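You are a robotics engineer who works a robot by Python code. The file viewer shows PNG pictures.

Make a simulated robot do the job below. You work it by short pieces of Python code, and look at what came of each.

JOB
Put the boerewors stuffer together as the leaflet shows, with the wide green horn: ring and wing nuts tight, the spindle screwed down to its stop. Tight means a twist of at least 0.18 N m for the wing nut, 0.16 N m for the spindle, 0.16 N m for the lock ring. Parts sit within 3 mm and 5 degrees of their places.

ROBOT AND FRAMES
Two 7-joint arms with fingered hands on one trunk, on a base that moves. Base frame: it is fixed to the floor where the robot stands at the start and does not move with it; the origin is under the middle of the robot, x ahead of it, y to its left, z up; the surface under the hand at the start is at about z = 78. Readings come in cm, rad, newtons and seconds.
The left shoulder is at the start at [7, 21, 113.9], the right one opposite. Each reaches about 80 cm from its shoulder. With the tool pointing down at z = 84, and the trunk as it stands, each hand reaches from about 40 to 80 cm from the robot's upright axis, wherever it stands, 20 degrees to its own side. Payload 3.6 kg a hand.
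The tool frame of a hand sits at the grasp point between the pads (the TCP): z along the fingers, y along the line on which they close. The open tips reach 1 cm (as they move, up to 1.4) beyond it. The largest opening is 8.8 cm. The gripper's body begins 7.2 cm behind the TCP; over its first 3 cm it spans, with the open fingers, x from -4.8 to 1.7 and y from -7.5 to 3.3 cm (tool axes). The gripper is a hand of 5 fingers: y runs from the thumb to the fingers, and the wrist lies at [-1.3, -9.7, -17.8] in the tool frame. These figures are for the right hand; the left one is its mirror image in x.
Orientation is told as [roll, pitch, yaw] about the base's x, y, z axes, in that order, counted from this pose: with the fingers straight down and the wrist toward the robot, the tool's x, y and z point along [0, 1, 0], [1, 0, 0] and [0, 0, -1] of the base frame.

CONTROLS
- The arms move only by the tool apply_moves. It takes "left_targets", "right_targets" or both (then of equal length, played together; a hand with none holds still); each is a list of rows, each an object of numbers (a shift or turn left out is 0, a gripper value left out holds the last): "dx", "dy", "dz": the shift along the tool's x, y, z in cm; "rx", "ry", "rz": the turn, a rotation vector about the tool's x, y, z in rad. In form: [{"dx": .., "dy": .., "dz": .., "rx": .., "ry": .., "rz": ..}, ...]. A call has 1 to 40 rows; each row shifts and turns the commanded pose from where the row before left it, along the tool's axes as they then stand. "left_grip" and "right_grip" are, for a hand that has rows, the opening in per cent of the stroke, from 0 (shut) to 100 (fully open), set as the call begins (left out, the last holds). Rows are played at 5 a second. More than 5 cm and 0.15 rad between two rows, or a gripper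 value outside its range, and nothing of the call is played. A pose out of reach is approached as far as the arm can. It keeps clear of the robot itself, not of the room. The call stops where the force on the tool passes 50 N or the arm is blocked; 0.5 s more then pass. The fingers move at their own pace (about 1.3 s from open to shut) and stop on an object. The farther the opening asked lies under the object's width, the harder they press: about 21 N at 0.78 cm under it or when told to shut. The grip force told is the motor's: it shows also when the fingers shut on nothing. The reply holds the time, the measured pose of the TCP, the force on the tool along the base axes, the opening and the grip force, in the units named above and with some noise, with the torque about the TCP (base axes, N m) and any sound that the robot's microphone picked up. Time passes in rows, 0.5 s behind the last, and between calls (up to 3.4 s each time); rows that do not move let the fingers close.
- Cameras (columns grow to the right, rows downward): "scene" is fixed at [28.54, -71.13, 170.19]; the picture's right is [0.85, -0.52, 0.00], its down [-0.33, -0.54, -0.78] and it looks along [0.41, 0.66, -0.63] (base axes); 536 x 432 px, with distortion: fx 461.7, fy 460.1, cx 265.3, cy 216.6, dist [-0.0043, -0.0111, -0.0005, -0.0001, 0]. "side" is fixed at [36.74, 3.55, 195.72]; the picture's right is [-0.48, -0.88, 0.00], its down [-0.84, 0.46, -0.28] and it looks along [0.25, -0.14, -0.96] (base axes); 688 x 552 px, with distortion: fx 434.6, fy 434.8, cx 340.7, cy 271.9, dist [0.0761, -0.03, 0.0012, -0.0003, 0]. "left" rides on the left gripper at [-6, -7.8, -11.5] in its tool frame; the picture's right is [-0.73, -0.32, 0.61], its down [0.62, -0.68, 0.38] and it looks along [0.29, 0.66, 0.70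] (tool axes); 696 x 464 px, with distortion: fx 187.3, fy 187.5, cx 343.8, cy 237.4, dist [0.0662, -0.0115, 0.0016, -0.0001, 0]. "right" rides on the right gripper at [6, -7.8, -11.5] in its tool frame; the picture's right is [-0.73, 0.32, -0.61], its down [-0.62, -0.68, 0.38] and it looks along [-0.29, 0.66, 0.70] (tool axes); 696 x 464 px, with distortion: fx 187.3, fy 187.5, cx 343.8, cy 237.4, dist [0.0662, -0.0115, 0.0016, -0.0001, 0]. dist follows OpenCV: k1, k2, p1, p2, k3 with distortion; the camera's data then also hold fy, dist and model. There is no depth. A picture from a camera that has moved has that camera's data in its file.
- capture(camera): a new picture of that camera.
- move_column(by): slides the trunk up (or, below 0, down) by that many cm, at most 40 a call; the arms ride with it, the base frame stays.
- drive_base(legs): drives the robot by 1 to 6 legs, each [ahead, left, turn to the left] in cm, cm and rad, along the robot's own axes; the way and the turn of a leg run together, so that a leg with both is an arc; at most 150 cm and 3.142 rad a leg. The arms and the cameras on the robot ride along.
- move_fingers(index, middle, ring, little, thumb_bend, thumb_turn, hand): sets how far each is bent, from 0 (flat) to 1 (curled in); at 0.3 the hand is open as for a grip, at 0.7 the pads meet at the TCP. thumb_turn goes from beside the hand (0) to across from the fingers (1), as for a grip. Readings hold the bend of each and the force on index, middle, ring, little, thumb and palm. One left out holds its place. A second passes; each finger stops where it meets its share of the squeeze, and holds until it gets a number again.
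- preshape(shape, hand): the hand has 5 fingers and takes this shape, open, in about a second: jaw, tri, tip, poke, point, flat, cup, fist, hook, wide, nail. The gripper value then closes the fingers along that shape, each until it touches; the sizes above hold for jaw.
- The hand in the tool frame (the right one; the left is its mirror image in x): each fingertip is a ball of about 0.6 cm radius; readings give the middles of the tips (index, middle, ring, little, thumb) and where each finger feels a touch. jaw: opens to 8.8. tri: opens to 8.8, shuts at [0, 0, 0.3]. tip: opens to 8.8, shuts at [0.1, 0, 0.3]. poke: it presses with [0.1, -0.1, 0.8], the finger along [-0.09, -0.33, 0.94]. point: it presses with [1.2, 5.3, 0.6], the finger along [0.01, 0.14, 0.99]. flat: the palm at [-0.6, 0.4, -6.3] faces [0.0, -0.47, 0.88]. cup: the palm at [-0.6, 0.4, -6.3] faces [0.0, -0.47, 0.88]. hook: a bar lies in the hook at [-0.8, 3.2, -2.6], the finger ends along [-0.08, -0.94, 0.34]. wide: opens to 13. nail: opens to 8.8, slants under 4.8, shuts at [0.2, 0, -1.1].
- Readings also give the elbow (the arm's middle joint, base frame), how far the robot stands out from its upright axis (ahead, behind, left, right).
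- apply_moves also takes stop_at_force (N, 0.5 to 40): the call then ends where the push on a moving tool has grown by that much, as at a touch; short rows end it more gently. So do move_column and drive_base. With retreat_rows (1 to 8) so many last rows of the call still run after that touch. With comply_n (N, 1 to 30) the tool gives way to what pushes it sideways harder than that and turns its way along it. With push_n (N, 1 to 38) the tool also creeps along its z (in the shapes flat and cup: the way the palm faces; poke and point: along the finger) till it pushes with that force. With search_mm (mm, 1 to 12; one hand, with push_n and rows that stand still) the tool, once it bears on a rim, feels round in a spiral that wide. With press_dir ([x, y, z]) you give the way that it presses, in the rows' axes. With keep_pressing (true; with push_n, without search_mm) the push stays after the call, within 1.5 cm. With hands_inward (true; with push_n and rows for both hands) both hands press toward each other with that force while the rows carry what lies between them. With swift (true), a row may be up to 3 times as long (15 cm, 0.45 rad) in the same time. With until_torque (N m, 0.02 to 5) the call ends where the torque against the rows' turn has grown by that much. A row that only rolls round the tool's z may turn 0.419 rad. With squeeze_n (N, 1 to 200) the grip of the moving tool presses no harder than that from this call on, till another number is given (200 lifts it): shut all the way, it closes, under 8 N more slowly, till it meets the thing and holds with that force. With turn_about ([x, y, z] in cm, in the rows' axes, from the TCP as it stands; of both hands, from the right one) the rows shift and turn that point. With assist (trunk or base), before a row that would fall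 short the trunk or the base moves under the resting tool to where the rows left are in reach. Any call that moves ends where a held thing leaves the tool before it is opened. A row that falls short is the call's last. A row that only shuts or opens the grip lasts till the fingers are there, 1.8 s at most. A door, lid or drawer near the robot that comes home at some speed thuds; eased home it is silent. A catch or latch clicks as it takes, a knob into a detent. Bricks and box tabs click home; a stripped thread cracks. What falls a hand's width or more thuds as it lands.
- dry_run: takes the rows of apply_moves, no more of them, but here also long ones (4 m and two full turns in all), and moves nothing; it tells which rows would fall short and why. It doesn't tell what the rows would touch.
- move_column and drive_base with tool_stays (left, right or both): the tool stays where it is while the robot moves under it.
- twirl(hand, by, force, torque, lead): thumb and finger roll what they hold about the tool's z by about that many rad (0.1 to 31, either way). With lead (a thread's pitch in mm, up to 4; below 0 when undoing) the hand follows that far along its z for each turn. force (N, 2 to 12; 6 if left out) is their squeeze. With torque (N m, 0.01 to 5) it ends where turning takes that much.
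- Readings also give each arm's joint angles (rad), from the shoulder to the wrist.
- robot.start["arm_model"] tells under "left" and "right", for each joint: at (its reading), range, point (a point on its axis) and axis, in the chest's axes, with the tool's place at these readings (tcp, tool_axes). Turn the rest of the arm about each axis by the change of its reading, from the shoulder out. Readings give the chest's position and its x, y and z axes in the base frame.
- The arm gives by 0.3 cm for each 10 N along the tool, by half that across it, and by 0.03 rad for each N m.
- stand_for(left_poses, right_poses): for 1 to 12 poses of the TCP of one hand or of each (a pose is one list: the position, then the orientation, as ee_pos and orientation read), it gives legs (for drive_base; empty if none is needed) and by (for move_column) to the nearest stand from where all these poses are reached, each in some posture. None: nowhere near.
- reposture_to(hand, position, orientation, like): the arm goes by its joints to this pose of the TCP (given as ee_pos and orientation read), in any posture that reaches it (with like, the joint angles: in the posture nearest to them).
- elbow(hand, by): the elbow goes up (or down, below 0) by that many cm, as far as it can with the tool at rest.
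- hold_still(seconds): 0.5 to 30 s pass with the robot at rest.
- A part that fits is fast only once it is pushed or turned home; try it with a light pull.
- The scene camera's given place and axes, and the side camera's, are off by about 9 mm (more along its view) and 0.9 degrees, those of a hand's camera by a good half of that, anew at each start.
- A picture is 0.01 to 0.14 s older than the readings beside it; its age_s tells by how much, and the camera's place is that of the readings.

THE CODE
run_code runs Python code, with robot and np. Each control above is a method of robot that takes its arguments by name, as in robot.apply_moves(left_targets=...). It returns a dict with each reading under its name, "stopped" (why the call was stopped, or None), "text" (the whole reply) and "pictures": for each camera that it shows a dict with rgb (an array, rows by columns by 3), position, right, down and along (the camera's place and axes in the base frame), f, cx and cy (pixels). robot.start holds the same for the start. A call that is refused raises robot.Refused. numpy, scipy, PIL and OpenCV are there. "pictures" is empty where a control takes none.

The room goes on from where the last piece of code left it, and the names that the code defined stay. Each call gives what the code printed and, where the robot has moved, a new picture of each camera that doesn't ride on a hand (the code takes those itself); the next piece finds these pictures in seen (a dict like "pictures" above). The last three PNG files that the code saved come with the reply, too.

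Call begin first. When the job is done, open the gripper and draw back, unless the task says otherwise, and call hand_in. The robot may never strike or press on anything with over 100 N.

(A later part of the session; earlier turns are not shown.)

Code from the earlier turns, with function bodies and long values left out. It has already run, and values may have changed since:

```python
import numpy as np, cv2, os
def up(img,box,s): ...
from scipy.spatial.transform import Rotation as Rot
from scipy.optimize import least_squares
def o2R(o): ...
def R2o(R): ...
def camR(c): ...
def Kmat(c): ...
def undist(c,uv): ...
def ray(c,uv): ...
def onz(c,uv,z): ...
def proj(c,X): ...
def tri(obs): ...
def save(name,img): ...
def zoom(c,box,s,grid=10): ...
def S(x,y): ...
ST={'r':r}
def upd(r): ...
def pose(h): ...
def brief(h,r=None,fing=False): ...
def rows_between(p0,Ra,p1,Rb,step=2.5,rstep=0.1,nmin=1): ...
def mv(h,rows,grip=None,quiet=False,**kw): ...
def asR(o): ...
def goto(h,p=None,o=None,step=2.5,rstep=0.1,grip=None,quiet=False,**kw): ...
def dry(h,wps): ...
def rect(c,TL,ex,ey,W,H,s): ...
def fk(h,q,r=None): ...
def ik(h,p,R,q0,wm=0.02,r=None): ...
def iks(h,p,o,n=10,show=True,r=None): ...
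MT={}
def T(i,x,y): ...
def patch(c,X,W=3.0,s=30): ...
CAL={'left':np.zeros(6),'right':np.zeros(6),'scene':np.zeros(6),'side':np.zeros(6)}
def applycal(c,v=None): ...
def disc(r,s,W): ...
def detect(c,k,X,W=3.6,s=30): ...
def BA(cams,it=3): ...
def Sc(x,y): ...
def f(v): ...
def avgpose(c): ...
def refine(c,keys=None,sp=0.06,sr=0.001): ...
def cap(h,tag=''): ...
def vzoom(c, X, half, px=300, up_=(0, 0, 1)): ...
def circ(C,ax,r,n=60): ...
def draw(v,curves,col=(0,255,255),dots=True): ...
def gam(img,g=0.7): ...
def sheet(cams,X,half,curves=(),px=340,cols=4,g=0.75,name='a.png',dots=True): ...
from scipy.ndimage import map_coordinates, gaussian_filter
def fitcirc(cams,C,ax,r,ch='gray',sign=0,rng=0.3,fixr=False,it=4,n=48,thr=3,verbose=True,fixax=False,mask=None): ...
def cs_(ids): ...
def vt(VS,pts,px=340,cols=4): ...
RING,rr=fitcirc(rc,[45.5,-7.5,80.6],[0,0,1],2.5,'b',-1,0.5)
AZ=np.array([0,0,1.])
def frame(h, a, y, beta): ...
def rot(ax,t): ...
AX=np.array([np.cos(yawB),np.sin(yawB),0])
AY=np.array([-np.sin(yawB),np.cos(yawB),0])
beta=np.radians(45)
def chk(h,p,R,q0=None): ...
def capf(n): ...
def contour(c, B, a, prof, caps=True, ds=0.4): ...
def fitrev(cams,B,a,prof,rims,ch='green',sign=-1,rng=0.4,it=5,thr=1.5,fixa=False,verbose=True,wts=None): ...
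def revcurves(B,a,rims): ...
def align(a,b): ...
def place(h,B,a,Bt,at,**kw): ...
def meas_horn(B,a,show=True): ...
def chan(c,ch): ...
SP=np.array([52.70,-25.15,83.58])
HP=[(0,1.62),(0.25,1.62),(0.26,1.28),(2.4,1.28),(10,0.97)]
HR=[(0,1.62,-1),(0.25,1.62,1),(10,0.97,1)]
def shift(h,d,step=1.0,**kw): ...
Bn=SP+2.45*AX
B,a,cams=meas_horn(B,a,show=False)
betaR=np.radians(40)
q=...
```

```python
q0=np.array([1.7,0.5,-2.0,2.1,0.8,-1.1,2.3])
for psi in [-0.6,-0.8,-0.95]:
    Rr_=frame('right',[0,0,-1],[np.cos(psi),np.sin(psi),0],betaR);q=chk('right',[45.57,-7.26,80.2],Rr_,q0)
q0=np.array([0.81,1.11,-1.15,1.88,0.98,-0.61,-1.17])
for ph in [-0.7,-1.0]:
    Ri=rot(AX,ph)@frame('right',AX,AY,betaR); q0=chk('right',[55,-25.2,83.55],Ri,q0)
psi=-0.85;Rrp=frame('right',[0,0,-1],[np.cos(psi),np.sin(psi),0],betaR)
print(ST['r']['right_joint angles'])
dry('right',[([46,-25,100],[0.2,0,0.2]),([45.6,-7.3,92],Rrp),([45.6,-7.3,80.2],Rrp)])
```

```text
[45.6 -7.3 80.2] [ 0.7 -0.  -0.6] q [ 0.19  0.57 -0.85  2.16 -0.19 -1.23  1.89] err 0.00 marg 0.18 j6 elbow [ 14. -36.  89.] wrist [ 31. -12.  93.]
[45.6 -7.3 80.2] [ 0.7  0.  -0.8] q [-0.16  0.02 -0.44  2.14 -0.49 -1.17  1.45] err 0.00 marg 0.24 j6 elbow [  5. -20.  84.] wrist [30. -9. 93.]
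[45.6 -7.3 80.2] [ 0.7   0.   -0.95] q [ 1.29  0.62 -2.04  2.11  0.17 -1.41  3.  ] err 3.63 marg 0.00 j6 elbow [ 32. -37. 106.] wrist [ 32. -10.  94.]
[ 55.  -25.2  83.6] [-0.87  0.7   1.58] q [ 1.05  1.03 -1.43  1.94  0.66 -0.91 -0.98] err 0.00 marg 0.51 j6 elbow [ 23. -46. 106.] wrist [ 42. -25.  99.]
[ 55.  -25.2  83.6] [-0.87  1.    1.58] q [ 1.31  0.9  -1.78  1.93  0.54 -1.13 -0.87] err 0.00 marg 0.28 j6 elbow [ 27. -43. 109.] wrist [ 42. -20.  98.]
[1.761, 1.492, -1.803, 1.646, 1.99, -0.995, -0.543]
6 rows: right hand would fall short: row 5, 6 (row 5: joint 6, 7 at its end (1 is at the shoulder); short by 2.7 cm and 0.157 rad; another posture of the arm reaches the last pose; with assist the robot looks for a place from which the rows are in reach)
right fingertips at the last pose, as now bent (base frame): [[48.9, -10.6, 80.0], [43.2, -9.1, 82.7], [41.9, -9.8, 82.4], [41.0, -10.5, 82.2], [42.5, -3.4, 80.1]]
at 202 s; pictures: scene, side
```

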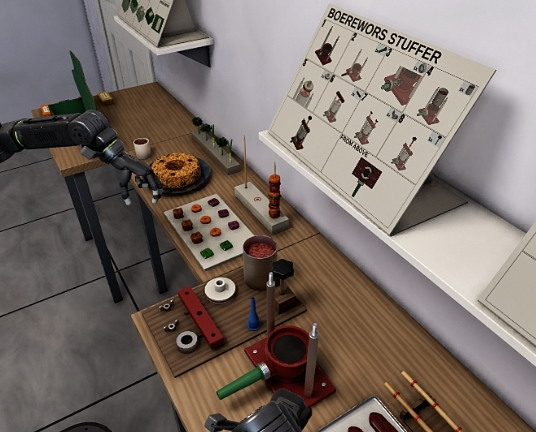

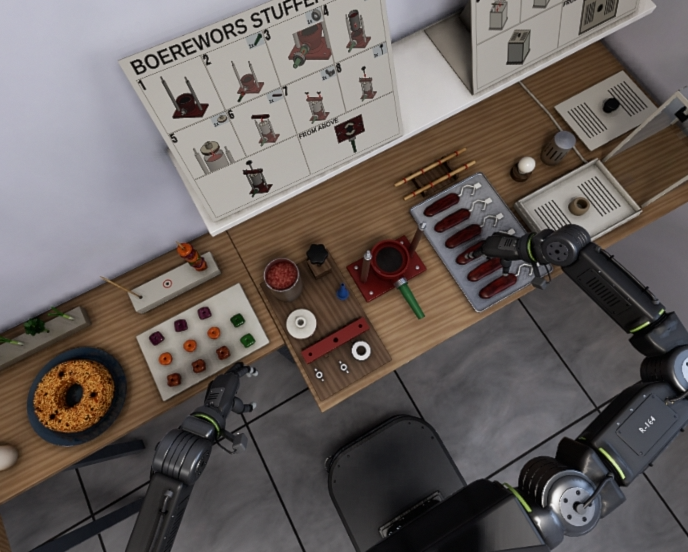

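```python
def chk2(h,p,R,q0,dc):
    r=dict(ST['r']);r['chest position']=list(np.array(r['chest position'])+dc)
    q,e,m=ik(h,np.array(p,float),R,q0,r=r);pts=fk(h,q,r)[2]
    print(dc,np.round(p,1),R2o(R).round(2),'q',q.round(2),'err %.2f marg %.2f j%d'%(e,m.min(),m.argmin()+1),'elbow',pts[3].round(0));return q
for dc in [(0,0,12),(0,0,20),(-8,0,0),(-8,0,10),(0,10,10)]:
    chk2('right',[45.57,-7.26,80.2],Rrp,np.array([0.8,0.5,-1.3,1.8,0.2,-1.1,2.0]),dc)
    chk2('right',[55,-25.2,83.55],rot(AX,0.3)@frame('right',AX,AY,betaR),np.array([0.34,1,-.57,1.77,1.52,-.58,-1.71]),dc)
    chk2('right',[55,-25.2,83.55],rot(AX,-0.8)@frame('right',AX,AY,betaR),np.array([1.05,1.03,-1.43,1.94,0.66,-0.91,-0.98]),dc)
```

```text
(0, 0, 12) [45.6 -7.3 80.2] [ 0.7   0.   -0.85] q [-0.01  0.3  -0.76  1.75 -0.61 -1.05  2.11] err 0.00 marg 0.36 j6 elbow [  9. -28.  97.]
(0, 0, 12) [ 55.  -25.2  83.6] [-0.87 -0.3   1.58] q [ 0.17  0.48 -0.11  1.23  1.81 -0.92 -2.44] err 0.00 marg 0.49 j6 elbow [ 14. -35. 100.]
(0, 0, 12) [ 55.  -25.2  83.6] [-0.87  0.8   1.58] q [ 0.68  0.82 -1.25  1.65  0.36 -0.83 -1.05] err 0.00 marg 0.58 j6 elbow [ 22. -42. 109.]
(0, 0, 20) [45.6 -7.3 80.2] [ 0.7   0.   -0.85] q [ 0.02  0.23 -0.79  1.41 -0.77 -0.85  2.34] err 0.00 marg 0.56 j6 elbow [ 10. -26. 104.]
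(0, 0, 20) [ 55.  -25.2  83.6] [-0.87 -0.3   1.58] q [ 0.31  0.34 -0.04  0.76  1.83 -1.04 -2.82] err 0.00 marg 0.19 j7 elbow [ 19. -31. 108.]
(0, 0, 20) [ 55.  -25.2  83.6] [-0.87  0.8   1.58] q [ 0.49  0.65 -1.08  1.36  0.24 -0.67 -1.17] err 0.00 marg 0.75 j6 elbow [ 20. -38. 112.]
(-8, 0, 0) [45.6 -7.3 80.2] [ 0.7   0.   -0.85] q [ 0.15  0.12 -0.53  1.88 -0.4  -1.24  1.66] err 0.00 marg 0.17 j6 elbow [  6. -23.  85.]
(-8, 0, 0) [ 55.  -25.2  83.6] [-0.87 -0.3   1.58] q [ 0.48  0.62 -0.31  1.26  1.8  -0.89 -2.11] err 0.00 marg 0.53 j6 elbow [ 13. -38.  93.]
(-8, 0, 0) [ 55.  -25.2  83.6] [-0.87  0.8   1.58] q [ 1.17  0.82 -1.5   1.59  0.76 -0.9  -1.15] err 0.00 marg 0.52 j6 elbow [ 20. -41. 106.]
(-8, 0, 10) [45.6 -7.3 80.2] [ 0.7   0.   -0.85] q [ 0.21  0.25 -0.75  1.59 -0.45 -1.04  2.04] err 0.00 marg 0.38 j6 elbow [  7. -27.  96.]
(-8, 0, 10) [ 55.  -25.2  83.6] [-0.87 -0.3   1.58] q [ 0.5   0.43 -0.2   0.87  1.82 -0.98 -2.5 ] err 0.00 marg 0.43 j6 elbow [ 15. -33. 101.]
(-8, 0, 10) [ 55.  -25.2  83.6] [-0.87  0.8   1.58] q [ 0.86  0.68 -1.28  1.35  0.58 -0.77 -1.25] err 0.00 marg 0.64 j6 elbow [ 19. -38. 109.]
(0, 10, 10) [45.6 -7.3 80.2] [ 0.7   0.   -0.85] q [-0.07  0.57 -0.64  1.91 -0.41 -0.97  2.1 ] err 0.00 marg 0.44 j6 elbow [  7. -26.  98.]
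(0, 10, 10) [ 55.  -25.2  83.6] [-0.87 -0.3   1.58] q [ 0.26  0.65 -0.09  1.02  2.   -1.1  -2.56] err 0.00 marg 0.31 j6 elbow [ 16. -29. 102.]
(0, 10, 10) [ 55.  -25.2  83.6] [-0.87  0.8   1.58] q [ 0.63  1.03 -1.14  1.63  0.59 -0.67 -1.29] err 0.00 marg 0.75 j6 elbow [ 19. -36. 111.]
at 202 s; pictures: none, as the robot has not moved
```

```python
upd(robot.move_column(by=12)); brief('right',fing=True); print(ST['r']['chest position'])
upd(robot.preshape(shape='tri',hand='right'))
goto('right',[48,-25,98],[0.4,0,0.0]);brief('right',fing=True)
upd(robot.elbow(hand='right',by=-10));brief('right',fing=True)
dry('right',[([45.6,-10,92],Rrp),([45.6,-7.3,86],Rrp),([45.6,-7.3,80.2],Rrp)])
```

```text
t205.8 right p[48.02, -42.01, 108.0] o[0.102, 0.001, 0.598] F[0.5, 0.0, -0.1] T[-0.01, 0.0, 0.01] w7.93 g0.1 ff[0.0, 0.1, 0.0, 0.0, 0.0, 0.0] stop=None
   tips[[-0.01, 4.63, 0.33], [-0.75, -0.26, -3.89], [-2.1, -0.6, -4.64], [-3.11, -0.65, -5.2], [0.02, -4.95, 0.04]] bend[0.33, 0.93, 0.95, 0.96, 0.34, 0.98] q[1.765, 1.492, -1.796, 1.646, 1.986, -1.004, -0.538] elbow[12.32, -51.41, 126.87]
[0.28, -0.1, 126.27]
t209.1 right p[48.02, -24.9, 98.03] o[0.397, 0.0, -0.003] F[0.4, 0.1, -0.8] T[0.01, 0.01, -0.02] w8.29 g0.0 ff[0.1, 0.1, 0.0, 0.0, 0.1, 0.0] stop=None | right joints allow a turn about the tool's z of: [2.618, -0.175]
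t209.1 right p[48.02, -24.9, 98.03] o[0.397, 0.0, -0.003] F[0.4, 0.1, -0.8] T[0.01, 0.01, -0.02] w8.29 g0.0 ff[0.1, 0.1, 0.0, 0.0, 0.1, 0.0] stop=None | right joints allow a turn about the tool's z of: [2.618, -0.175]
   tips[[0.66, 4.98, 0.2], [-0.66, 4.99, 0.34], [-2.1, -0.6, -4.64], [-3.11, -0.65, -5.2], [-0.02, -5.1, 0.09]] bend[0.3, 0.3, 0.95, 0.96, 0.33, 0.97] q[1.499, 1.326, -1.922, 2.068, 0.918, -0.532, 1.215] elbow[17.03, -49.88, 124.68]
t210.9 right p[48.03, -24.89, 98.07] o[0.398, 0.0, -0.001] F[-0.7, -0.2, 0.6] T[-0.02, 0.03, -0.02] w8.29 g0.0 ff[0.1, 0.0, 0.0, 0.0, 0.0, 0.0] stop=None
   tips[[0.66, 4.98, 0.2], [-0.66, 4.99, 0.34], [-2.1, -0.6, -4.64], [-3.11, -0.65, -5.2], [-0.02, -5.1, 0.09]] bend[0.3, 0.3, 0.95, 0.96, 0.33, 0.97] q[0.349, 1.194, -0.579, 2.068, 0.984, -0.84, 0.874] elbow[13.73, -48.89, 115.39]
5 rows: every row is in reach
right fingertips at the last pose, as now bent (base frame): [[49.5, -10.7, 80.5], [48.8, -11.4, 79.5], [41.9, -10.0, 82.3], [41.0, -10.6, 82.1], [42.4, -3.5, 80.1]]
at 211 s; pictures: scene, side
```

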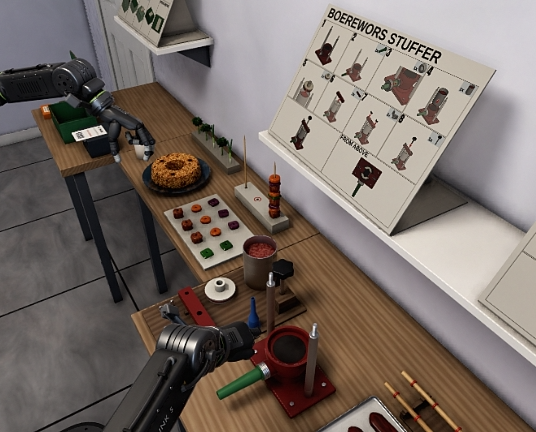

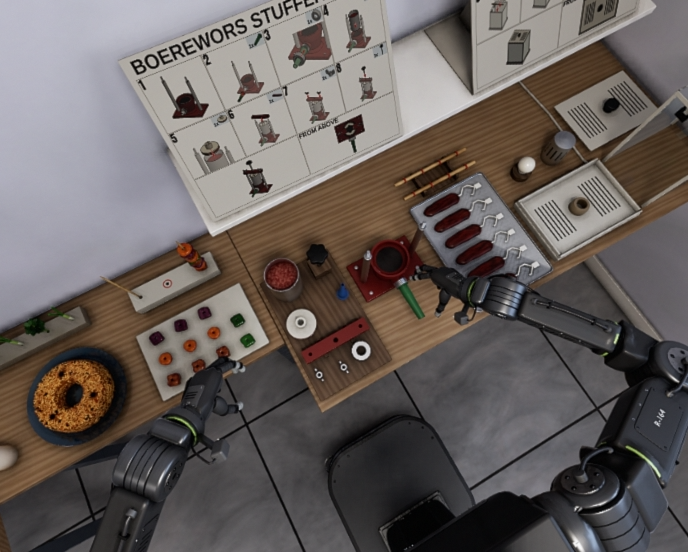

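```python
goto('left',[49,16,98],[-0.4,0,-0.4])
psi=-0.9;Rrp=frame('right',[0,0,-1],[np.cos(psi),np.sin(psi),0],betaR)
Gr=np.array([RING[0],RING[1],79.95]);pR=Gr-Rrp@np.array([0,0,0.3])
goto('right',pR+[0,-2,12],Rrp,grip=68)
goto('right',pR+[0,0,3],Rrp,step=1.5)
cr=cap('right','r');cl=cap('left','r');print(refine(cr),cr.get('dv'),refine(cl));brief('right',fing=True)
def tipsw(h): 
    p,R=pose(h);return p+np.array(ST['r'][h+'_fingertips'])@R.T
print(tipsw('right'))
sheet([cr,cl,capf('scene'),capf('side')],Gr+[0,0,1.5],8,[circ(RING,AZ,2.47)]+[circ(t,AZ,0.6,16) for t in tipsw('right')],px=550,cols=2,g=0.6);
```

```text
t213.3 left p[48.76, 16.04, 97.97] o[-0.402, 0.003, -0.399] F[0.2, -0.1, 0.7] T[0.03, -0.02, 0.0] w4.7 g0.1 ff[0.0, 0.0, 0.0, 0.0, 0.0, 0.0] stop=None | left joints allow a turn about the tool's z of: [1.571, -2.618]
t216.2 right p[45.48, -9.46, 92.2] o[0.701, -0.002, -0.896] F[-0.3, 1.3, -0.3] T[-0.02, 0.02, 0.0] w5.92 g0.2 ff[0.1, 0.0, 0.1, 0.0, 0.0, 0.1] stop=None | right joints allow a turn about the tool's z of: [0.175, -6.109]
t218.1 right p[45.56, -7.29, 83.27] o[0.7, 0.0, -0.903] F[1.5, 0.0, -0.1] T[0.01, 0.0, 0.01] w5.92 g0.0 ff[0.0, 0.0, 0.0, 0.0, 0.1, 0.0] stop=None | right joints allow a turn about the tool's z of: [0.524, -1.571]
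7 [ 0.029 -0.059  0.045 -0.     0.    -0.   ] 6
t219.1 right p[45.56, -7.3, 83.27] o[0.699, 0.001, -0.902] F[0.17, 0.18, -0.06] T[0.0, 0.02, -0.01] w5.92 g0.1 ff[0.0, 0.0, 0.2, 0.0, 0.1, 0.1] stop=None
   tips[[0.7, 3.62, 0.4], [-0.64, 3.54, 0.28], [-2.1, -0.6, -4.64], [-3.11, -0.65, -5.2], [0.01, -3.56, 0.19]] bend[0.42, 0.43, 0.95, 0.96, 0.44, 0.99] q[-0.077, 0.225, -0.665, 1.876, -0.623, -1.126, 1.984] elbow[7.0, -26.24, 95.8]
[[ 48.427  -9.648  83.411]
 [ 47.512 -10.269  82.64 ]
 [ 41.586  -9.679  85.471]
 [ 40.665 -10.342  85.25 ]
 [ 43.454  -4.426  83.135]]
at 219 s; pictures: scene, side, a.png
```

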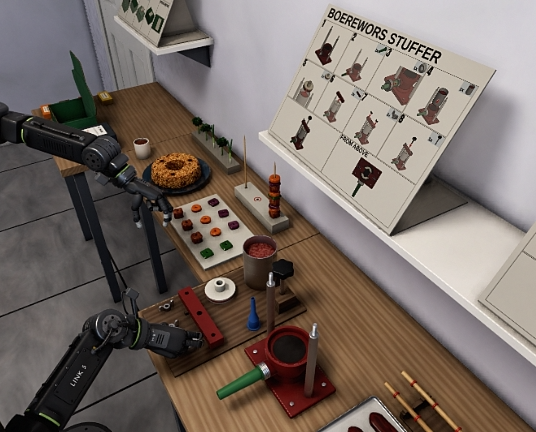

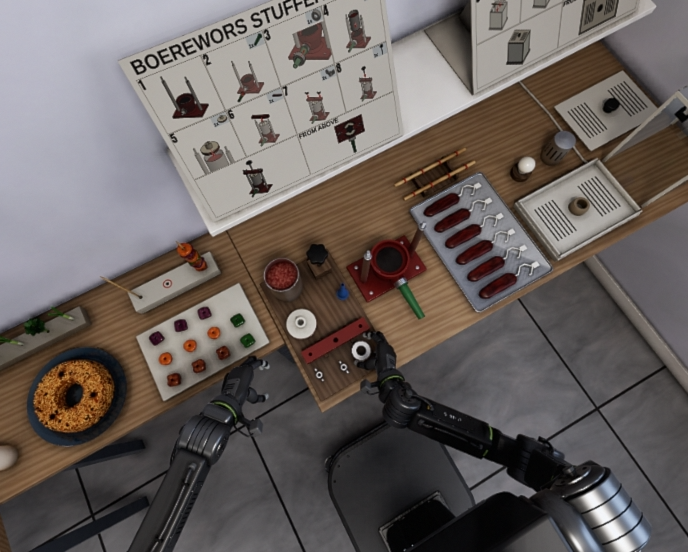

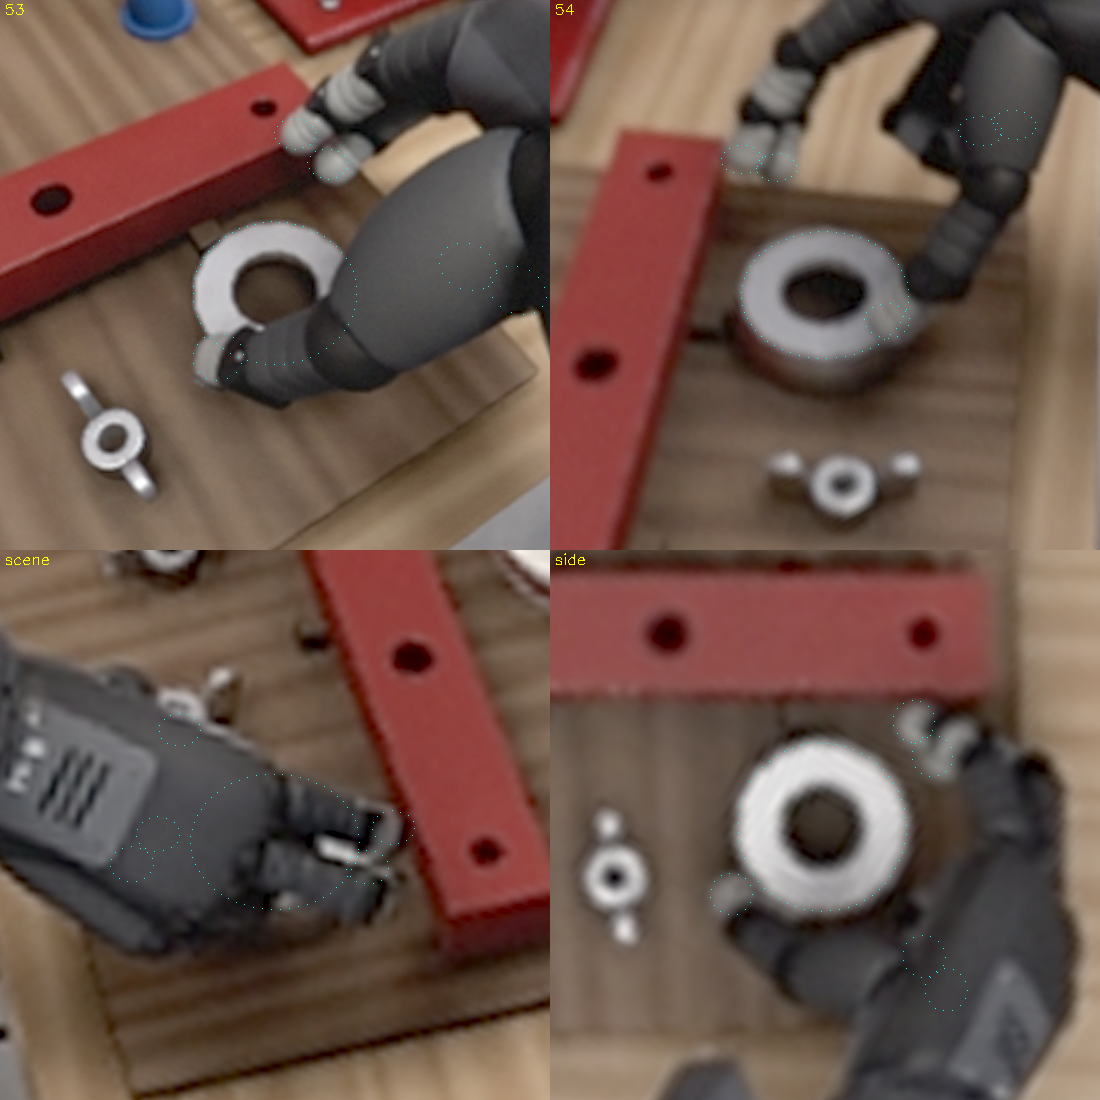

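```python
r=goto('right',pR+[0,0,-0.05],Rrp,step=0.4,stop_at_force=2.5)
print(tipsw('right'))
if not r['stopped']:
    mv('right',[{},{},{}],grip=0,squeeze_n=6);brief('right',fing=True)
    mv('right',[{},{},{}],grip=0,squeeze_n=16);brief('right',fing=True)
cr=cap('right','r');cl=cap('left','r');print(refine(cr),cr.get('dv'),refine(cl));print(tipsw('right'))
sheet([cr,cl,capf('scene'),capf('side')],Gr+[0,0,0.5],6,[circ(RING,AZ,2.47)],px=500,cols=2,g=0.6);
```

```text
t221.6 right p[45.39, -7.45, 80.27] o[0.699, 0.0, -0.902] F[-0.7, 0.0, -0.6] T[-0.02, -0.04, 0.01] w5.92 g0.0 ff[0.0, 0.8, 0.0, 0.0, 0.1, 0.0] stop=stopped in row 8 (right hand): the force on the tool changed by as much as was asked; the commanded pose now lies on the row's line, as far along as the tool got | right joints allow a turn about the tool's z of: [0.698, -3.491] / stopped in row 8 (right hand): the force on the tool changed by as much as was asked; the commanded pose now lies on the row's line, as far along as the tool got
[[ 48.257  -9.798  80.414]
 [ 47.342 -10.419  79.644]
 [ 41.414  -9.827  82.471]
 [ 40.494 -10.491  82.249]
 [ 43.285  -4.576  80.131]]
7 [ 0.04  -0.079 -0.039 -0.001 -0.001  0.   ] 6
[[ 48.044  -9.831  80.371]
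 [ 47.114 -10.541  79.572]
 [ 41.201  -9.848  82.424]
 [ 40.28  -10.512  82.204]
 [ 43.078  -4.605  80.074]]
at 223 s; pictures: scene, side, a.png
```

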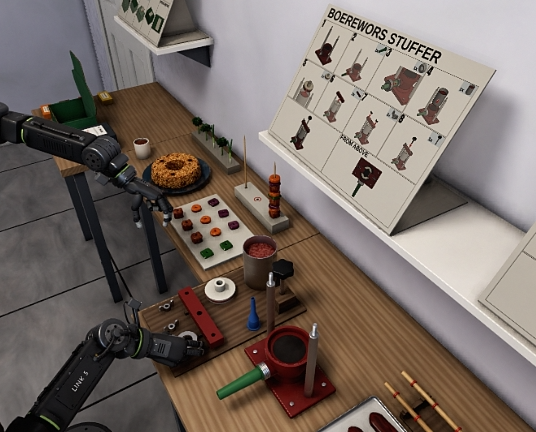

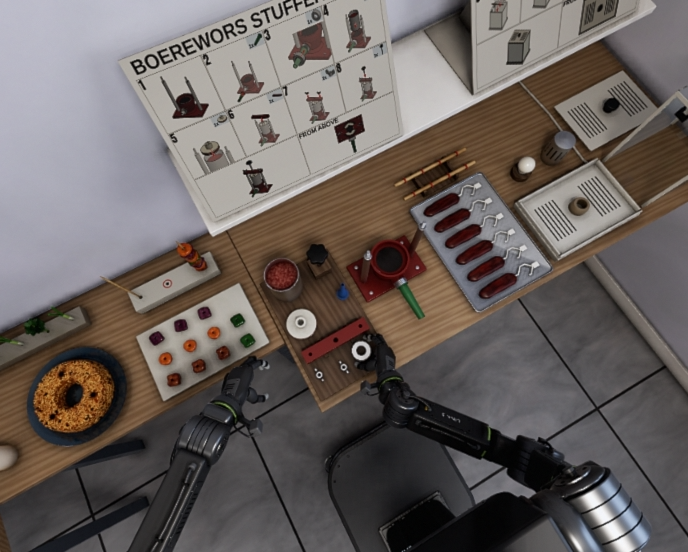

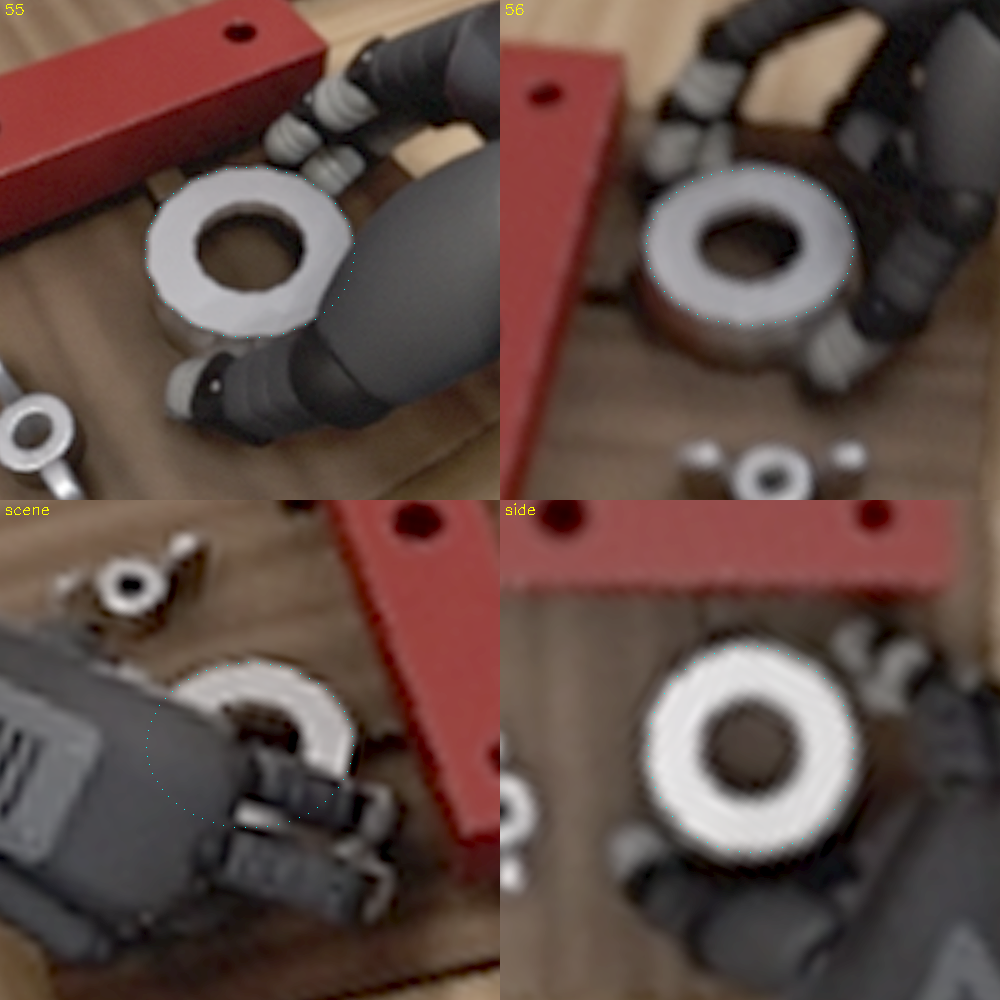

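```python
def cpos(c):
    # tool place implied by a landmark-refined picture
    R=camR(c);v=CAL[c['name']];Rw=R@Rot.from_rotvec(-v[3:6]).as_matrix();pw=c['position']-Rw@v[:3]
    t,Rm=MT[c['name']];tR=Rw@Rm.T;return pw-tR@t,tR
pe=cpos(cr)[0];print(pe,cr['ap'],pR)
shift('right',np.r_[(pR-pe)[:2],0.06])
cr=cap('right','r');refine(cr);print(cpos(cr)[0],pR)
mv('right',[{},{},{}],grip=0,squeeze_n=6);brief('right',fing=True)
mv('right',[{},{},{}],grip=0,squeeze_n=15);brief('right',fing=True)
cr=cap('right','r');cl=cap('left','r');print(refine(cr),cr.get('dv'),refine(cl));print(tipsw('right'))
sheet([cr,cl,capf('scene'),capf('side')],Gr+[0,0,0.5],6,[circ(RING,AZ,2.47)],px=500,cols=2,g=0.6);
```

```text
[45.398 -7.517 80.322] [45.396 -7.478 80.243] [45.424 -7.383 80.18 ]
t223.1 right p[45.31, -7.47, 80.24] o[0.698, -0.001, -0.903] F[-0.1, 0.7, 0.1] T[-0.01, -0.01, 0.0] w5.93 g0.0 ff[0.0, 0.7, 0.0, 0.0, 0.0, 0.0] stop=None | right joints allow a turn about the tool's z of: [0.698, -3.491]
[45.383 -7.415 80.355] [45.424 -7.383 80.18 ]
t225.5 right p[45.32, -7.45, 80.23] o[0.698, -0.001, -0.903] F[0.09, -0.4, 0.6] T[-0.03, -0.02, -0.03] w4.58 g6.0 ff[2.6, 2.9, 0.0, 0.0, 5.3, 0.0] stop=None | right joints allow a turn about the tool's z of: [0.698, -3.491]
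t225.5 right p[45.32, -7.45, 80.23] o[0.698, -0.001, -0.903] F[0.09, -0.4, 0.6] T[-0.03, -0.02, -0.03] w4.58 g6.0 ff[2.6, 2.9, 0.0, 0.0, 5.3, 0.0] stop=None | right joints allow a turn about the tool's z of: [0.698, -3.491]
   tips[[0.71, 2.87, 0.23], [-0.71, 3.05, 0.28], [-2.14, -0.58, -5.2], [-3.09, -0.57, -5.72], [-0.04, -2.89, 0.22]] bend[0.49, 0.48, 1.0, 1.0, 0.5, 1.0] q[-0.08, 0.222, -0.675, 1.775, -0.667, -1.052, 2.061] elbow[7.21, -26.23, 95.97]
t226.6 right p[45.32, -7.46, 80.26] o[0.698, -0.001, -0.903] F[0.18, -0.19, 1.06] T[-0.04, -0.03, 0.01] w4.2 g15.3 ff[6.5, 7.9, 0.0, 0.1, 14.1, 0.1] stop=None | right joints allow a turn about the tool's z of: [0.698, -3.491]
t226.6 right p[45.32, -7.46, 80.26] o[0.698, -0.001, -0.903] F[0.18, -0.19, 1.06] T[-0.04, -0.03, 0.01] w4.2 g15.3 ff[6.5, 7.9, 0.0, 0.1, 14.1, 0.1] stop=None | right joints allow a turn about the tool's z of: [0.698, -3.491]
   tips[[0.83, 2.84, 0.35], [-0.81, 2.93, 0.28], [-2.16, -0.33, -5.45], [-3.08, -0.45, -5.93], [-0.02, -2.78, 0.26]] bend[0.49, 0.49, 1.0, 1.0, 0.52, 1.0] q[-0.08, 0.222, -0.675, 1.775, -0.668, -1.052, 2.061] elbow[7.21, -26.23, 95.97]
7 [-0.066 -0.043  0.03  -0.    -0.001  0.   ] 6
[[ 47.754  -9.157  80.528]
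 [ 46.789 -10.034  79.528]
 [ 41.064 -10.393  83.047]
 [ 40.194 -10.926  82.823]
 [ 43.718  -5.183  80.045]]
at 228 s; pictures: scene, side, a.png
```

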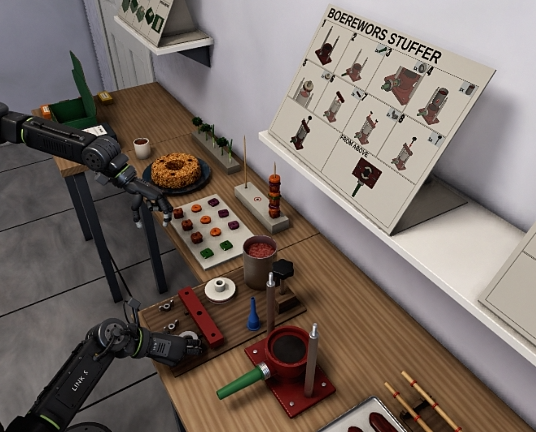

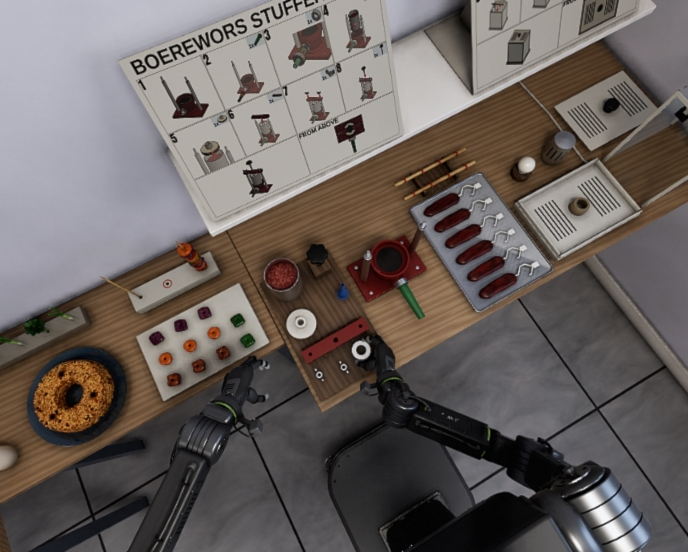

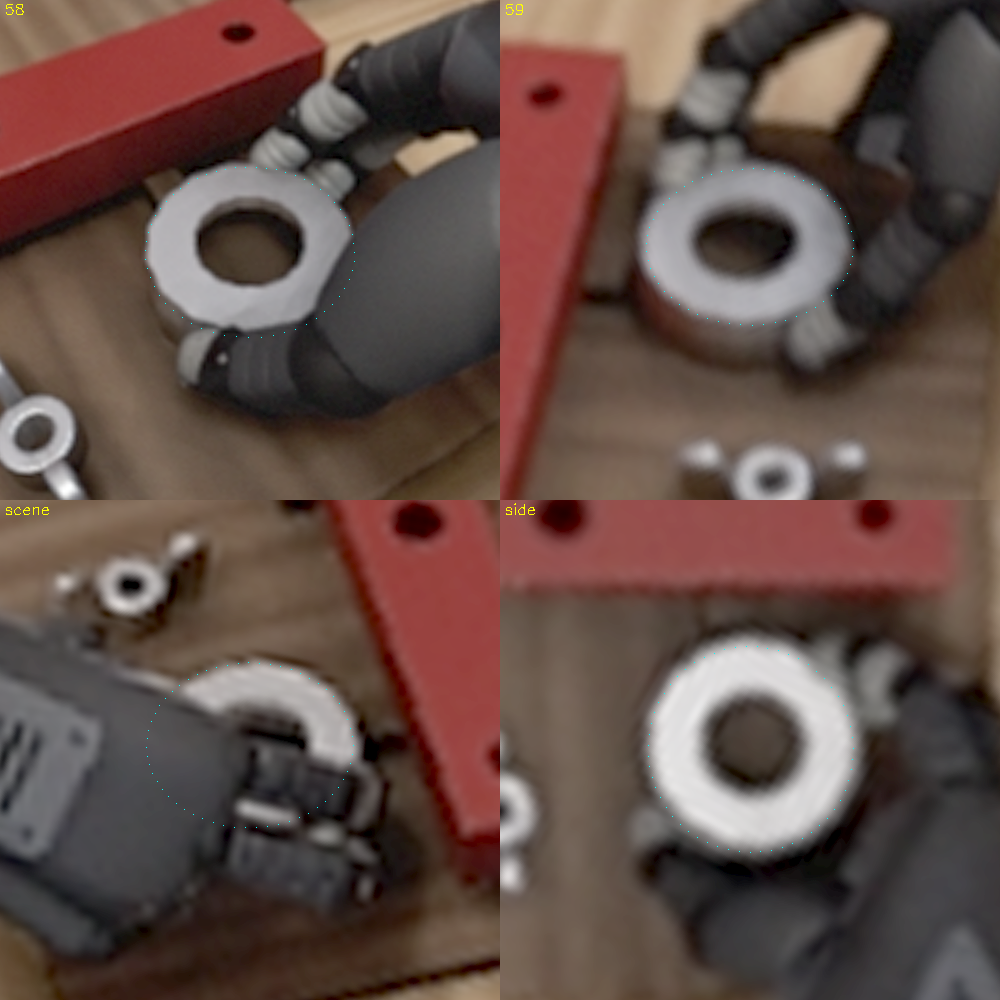

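```python
def fitface(cams,C,a,rs,ch='b',rng=0.4,it=5,thr=4,verbose=True,n=40,wa=1.0,bias=True):
    # concentric circles in one plane: rs=[(r,sign[,s])], free centre and axis
    C=np.array(C,float);a=np.array(a,float);a/=np.linalg.norm(a)
    for k in range(it):
        G=[]
        for c in cams:
            im=chan(c,ch);rows=[]
            for rr in rs:
                r,sign=rr[:2];s0=rr[2] if len(rr)>2 else 0
                for d in circ([0,0,0],a,1,n+1)[:-1]:
                    p=C+s0*a+r*d;u0,u1,u2=proj(c,[p,p+0.02*np.cross(a,d),p+0.02*d]);t2=u1-u0
                    nn=np.array([t2[1],-t2[0]])/np.linalg.norm(t2)
                    if nn@(u2-u0)<0: nn=-nn
                    L=max(2.0,(nn@(u2-u0))/0.02*rng*(1 if k<2 else 0.5));ts=np.linspace(-L,L,21);uv=u0+ts[:,None]*nn
                    if uv.min()<2 or uv[:,0].max()>im.shape[1]-3 or uv[:,1].max()>im.shape[0]-3: continue
                    pr=map_coordinates(im,[uv[:,1],uv[:,0]],order=1);g=np.gradient(gaussian_filter(pr,1.2,mode='nearest'),ts)
                    g=np.abs(g) if sign==0 else g*sign;j=g.argmax()
                    if j<2 or j>18 or g[j]<thr: continue
                    w=np.clip(g-0.6*g[j],0,None);w[np.abs(np.arange(21)-j)>4]=0;t=(w*ts).sum()/w.sum()
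                    rows.append(np.r_[s0*a+r*d,u0+t*nn,nn,-sign])
            if rows: G.append((c,np.array(rows)))
        e1=np.cross(a,[0.3,0.5,0.81]);e1/=np.linalg.norm(e1);e2=np.cross(a,e1)
        def f(x):
            D=Rot.from_rotvec(x[3]*e1+x[4]*e2).as_matrix()
            return np.r_[np.concatenate([((proj(c,C+x[:3]+M[:,:3]@D.T)-M[:,3:5])*M[:,5:7]).sum(1)+x[5+i]*M[:,7] for i,(c,M) in enumerate(G)]),x[:3]*0.3,x[3:5]*wa,x[5:]*(1.0 if bias else 100)]
        s=least_squares(f,np.zeros(5+len(G)),loss='cauchy',f_scale=0.3)
        C=C+s.x[:3];a=Rot.from_rotvec(s.x[3]*e1+s.x[4]*e2).as_matrix()@a
    if verbose: print('C',C,'a',a,'n',[len(M) for c,M in G],'med %.2f'%np.median(np.abs(s.fun)),'bias',s.x[5:])
    return C,a
RS=[(2.44,-1),(1.314,1)]
C,a=fitface([cr,cl,capf('side')],RING,AZ,RS)
def inhand(c,C,a):
    p,R=cpos(c);return R.T@(C-p),R.T@a
Ch,ah=inhand(cr,C,a);print(Ch,ah)
shift('right',[0,0,2.0],step=0.5)
for i in range(2):
    cr=cap('right','r');cl=cap('left','r');refine(cr);refine(cl);p,R=cpos(cr)
    cams=[cr,cl,capf('side')]
    C,a=fitface(cams,p+R@Ch,R@ah,RS);Ch,ah=inhand(cr,C,a);print(Ch,ah);brief('right',fing=True)
    upd(robot.hold_still(seconds=3))
sheet(cams,C,5,[circ(C,a,2.44),circ(C,a,1.31),circ(C-1.9*a,a,2.5)],px=450,cols=3,g=0.6);
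```

```text
C [45.698 -7.324 80.692] a [ 0.012 -0.013  1.   ] n [76, 80, 80] med 0.13 bias [-0.255  0.16   0.06 ]
[ 0.453  0.116 -0.088] [ 0.644  0.018 -0.765]
t228.7 right p[45.27, -7.39, 82.2] o[0.698, 0.003, -0.902] F[-0.3, 0.4, -0.7] T[-0.02, 0.0, 0.0] w4.22 g15.4 ff[6.3, 7.4, 0.1, 0.0, 13.9, 0.0] stop=None | right joints allow a turn about the tool's z of: [0.698, -3.316]
C [45.694 -7.287 82.606] a [ 0.014 -0.029  0.999] n [75, 80, 80] med 0.18 bias [-0.214  0.099  0.081]
[ 0.449  0.142 -0.07 ] [ 0.637  0.029 -0.77 ]
t229.7 right p[45.27, -7.36, 82.24] o[0.698, 0.003, -0.902] F[-0.19, -0.06, -0.32] T[0.03, -0.01, 0.0] w4.22 g14.8 ff[6.3, 7.3, 0.0, 0.1, 14.0, 0.1] stop=None
   tips[[0.82, 2.76, 0.37], [-0.81, 2.93, 0.28], [-2.16, -0.33, -5.45], [-3.08, -0.45, -5.93], [-0.02, -2.78, 0.26]] bend[0.49, 0.49, 1.0, 1.0, 0.52, 1.0] q[-0.082, 0.223, -0.668, 1.847, -0.641, -1.101, 2.009] elbow[6.74, -26.27, 96.15]
C [45.721 -7.298 82.683] a [-0.008 -0.058  0.998] n [76, 80, 80] med 0.12 bias [-0.249  0.116  0.077]
[ 0.475  0.136 -0.111] [ 0.61   0.038 -0.792]
t233.8 right p[45.27, -7.36, 82.23] o[0.698, 0.003, -0.902] F[0.19, -0.42, -0.98] T[0.0, 0.02, -0.02] w4.15 g15.3 ff[7.8, 7.7, 0.0, 0.1, 14.8, 0.0] stop=None
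   tips[[0.72, 2.84, 0.27], [-0.8, 2.87, 0.35], [-2.16, -0.33, -5.45], [-3.14, -0.49, -5.99], [0.06, -2.84, 0.21]] bend[0.49, 0.49, 1.0, 1.0, 0.55, 1.0] q[-0.082, 0.223, -0.668, 1.847, -0.641, -1.101, 2.009] elbow[6.74, -26.27, 96.15]
at 237 s; pictures: scene, side, a.png
```

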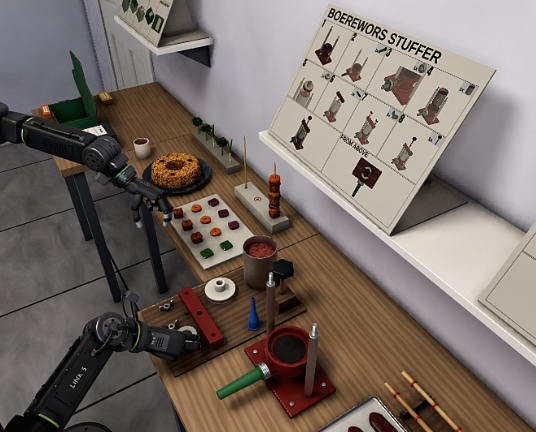

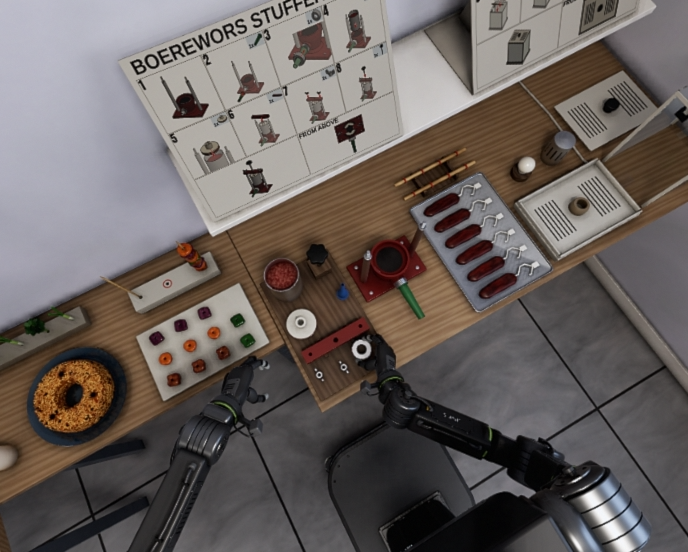

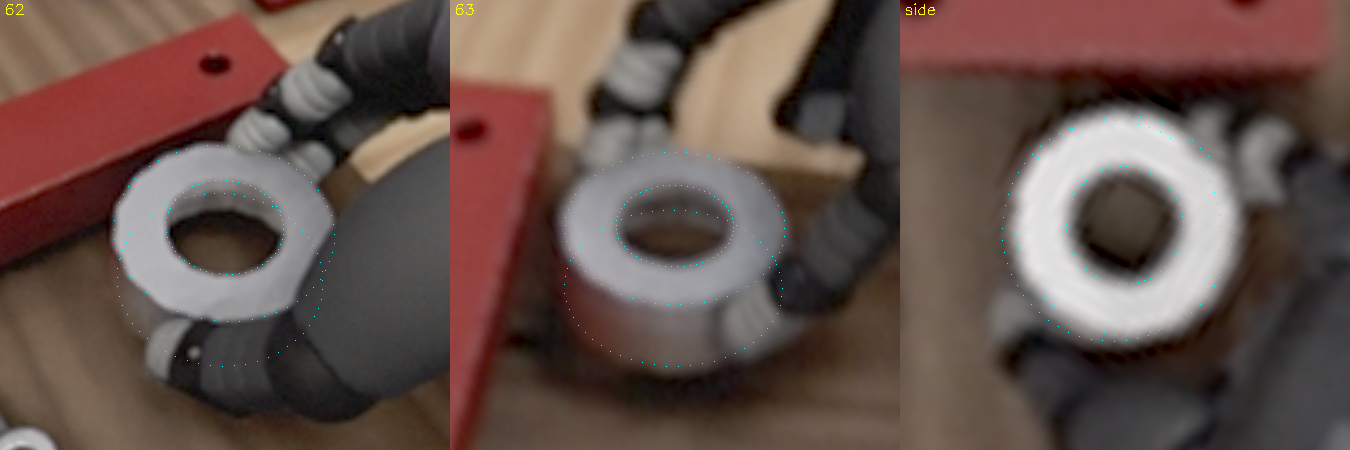

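```python
mv('right',[{}],grip=0,squeeze_n=10)
def ringpose(phi,C,ah_,Ch_,a=None):
    # tool pose that puts the ring's flat face centre at C, facing -AX, rolled by phi
    a=-AX if a is None else a
    R=rot(AX,phi)@frame('right',AX,AY,betaR);R=align(R@ah_,a)@R
    return C-R@Ch_,R
HB=SP+2.42*AX
C0=HB-13.2*AX+[0,0,-0.2]
p1,R1=ringpose(-0.45,C0,ah,Ch)
Rmid=o2R([0.1,0,0.4])
wps=[(pose('right')[0]+[0,0,8],Rrp),([44,-16,95],Rmid),(p1+[0,0,8],R1),(p1,R1)]
d=dry('right',wps)
if 'short' not in d['text']:
    for p,R in wps: goto('right',p,R,rstep=0.12)
    goto('left',[47,-4,97],[-0.3,0,-0.6])
    cr=cap('right','r');cl=cap('left','r');print(refine(cr,['s1','s2','h1','h2','h3']),refine(cl));brief('right',fing=True)
    save('a.png',np.vstack([gam(cl['rgb']),gam(cr['rgb'])]))
```

```text
t237.5 right p[45.27, -7.36, 82.23] o[0.698, 0.003, -0.902] F[0.32, -0.28, -0.58] T[0.02, -0.01, 0.04] w4.22 g10.7 ff[5.2, 6.1, 0.1, 0.1, 10.5, 0.0] stop=None | right joints allow a turn about the tool's z of: [0.698, -3.316]
11 rows: every row is in reach
right fingertips at the last pose, as now bent (base frame): [[42.1, -22.9, 81.8], [43.0, -22.4, 82.7], [39.3, -23.5, 88.4], [39.5, -23.1, 89.5], [42.7, -27.8, 84.8]]
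t238.9 right p[45.23, -7.22, 90.34] o[0.698, 0.003, -0.902] F[0.0, 0.5, -0.5] T[-0.01, -0.01, 0.01] w4.31 g9.8 ff[4.7, 5.5, 0.1, 0.0, 9.7, 0.0] stop=None | right joints allow a turn about the tool's z of: [0.349, -6.109]
t241.9 right p[44.12, -16.21, 94.91] o[0.093, -0.002, 0.405] F[-0.3, 0.5, 0.1] T[0.01, 0.02, -0.02] w4.34 g10.3 ff[5.0, 5.1, 0.0, 0.0, 9.6, 0.0] stop=None | right joints allow a turn about the tool's z of: [0.349, -3.491]
t245.3 right p[42.2, -25.19, 91.73] o[-0.889, 0.449, 1.629] F[0.7, 0.9, -0.5] T[0.04, 0.0, -0.02] w4.34 g10.4 ff[5.2, 5.4, 0.1, 0.1, 9.7, 0.0] stop=None | right joints allow a turn about the tool's z of: [1.745, -1.047]
t246.7 right p[42.41, -25.07, 83.7] o[-0.901, 0.447, 1.624] F[-0.3, 0.4, -1.0] T[0.0, 0.03, 0.01] w4.34 g9.8 ff[5.2, 5.4, 0.0, 0.0, 9.7, 0.0] stop=None | right joints allow a turn about the tool's z of: [1.92, -1.92]
t249.1 left p[47.15, -4.0, 96.87] o[-0.3, 0.006, -0.601] F[0.9, -0.6, 0.1] T[0.03, -0.03, 0.01] w4.7 g0.0 ff[0.0, 0.0, 0.0, 0.0, 0.0, 0.0] stop=None | left joints allow a turn about the tool's z of: [1.92, -2.443]
1 6
t250.1 right p[42.43, -25.24, 83.56] o[-0.901, 0.447, 1.624] F[0.06, 0.04, -0.5] T[0.03, 0.0, -0.02] w4.34 g9.7 ff[5.0, 4.9, 0.0, 0.0, 9.7, 0.0] stop=None
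   tips[[0.81, 2.92, 0.37], [-0.77, 2.87, 0.3], [-2.16, -0.33, -5.45], [-3.14, -0.49, -5.99], [0.07, -2.76, 0.23]] bend[0.49, 0.49, 1.0, 1.0, 0.51, 1.0] q[0.271, 1.175, -1.087, 2.033, 0.162, -0.459, -0.721] elbow[12.09, -48.15, 113.07]
at 250 s; pictures: scene, side, a.png
```

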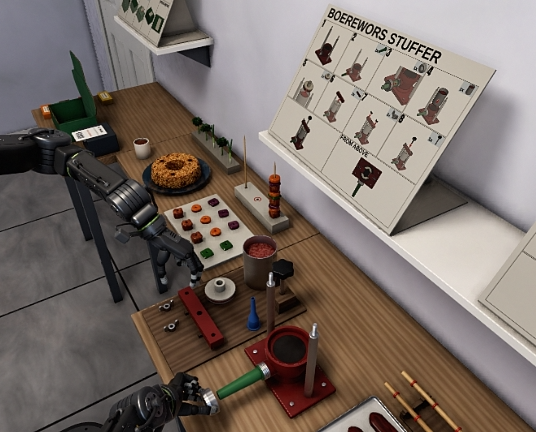

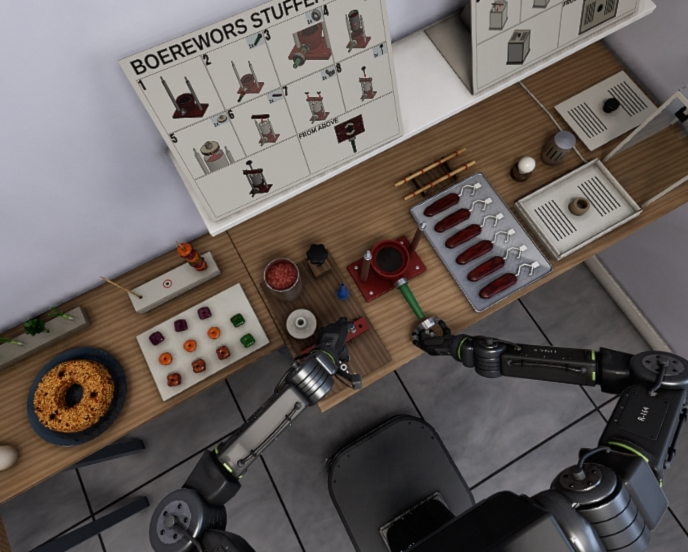

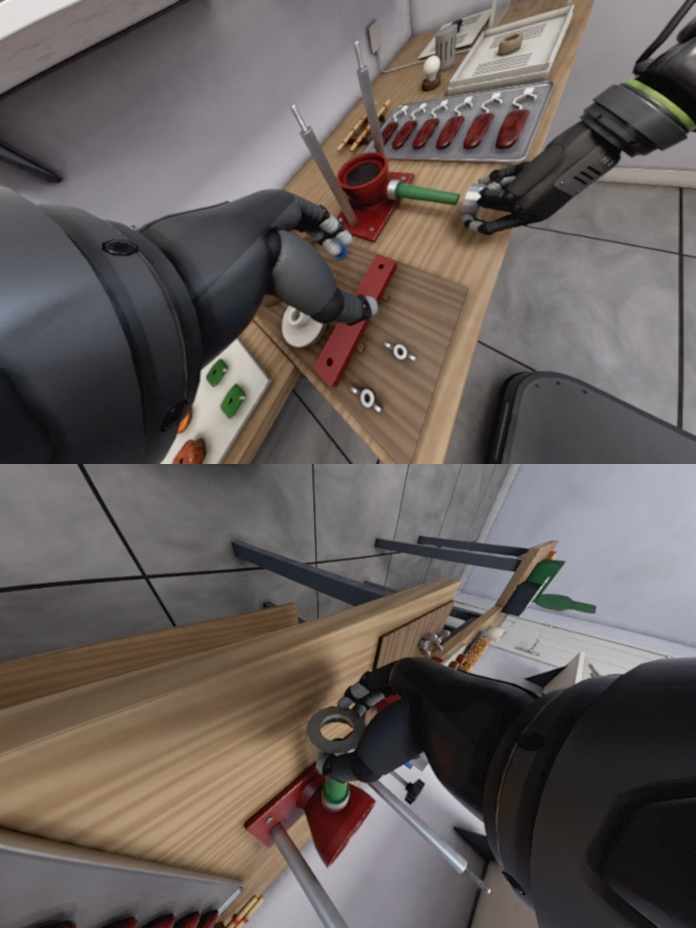

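```python
applycal(cr)
cams=[cr,cl,capf('scene'),capf('side')]
Bh,ahn=fitrev(cams[1:],HB,-AX,HP,HR,rng=0.5)
print('horn tip',Bh+10*ahn,'ideal',HB-10*AX)
p,R=cpos(cr)
C,a=fitface([cr],p+R@Ch,R@ah,[(2.44,1),(1.314,-1)],ch='r',rng=0.3)
print(inhand(cr,C,a),Ch,ah)
sheet(cams,C+1.5*AX,5,[circ(C,a,2.44),circ(C,a,1.31),circ(C-1.9*a,a,2.5),circ(Bh+10*ahn,ahn,0.97)],px=600,cols=2,g=0.6);
```

```text
B [ 55.102 -25.081  83.726] a [-1.    -0.006 -0.027] n [99, 98, 98] med 0.21 bias [-0.834 -0.467 -0.332]
horn tip [ 45.106 -25.14   83.456] ideal [ 45.121 -25.241  83.58 ]
C [ 42.031 -25.325  83.166] a [-0.998 -0.034 -0.055] n [68] med 0.17 bias [0.436]
(array([ 0.526,  0.158, -0.062]), array([ 0.652,  0.041, -0.757])) [ 0.475  0.136 -0.111] [ 0.61   0.038 -0.792]
at 250 s; pictures: a.png
```

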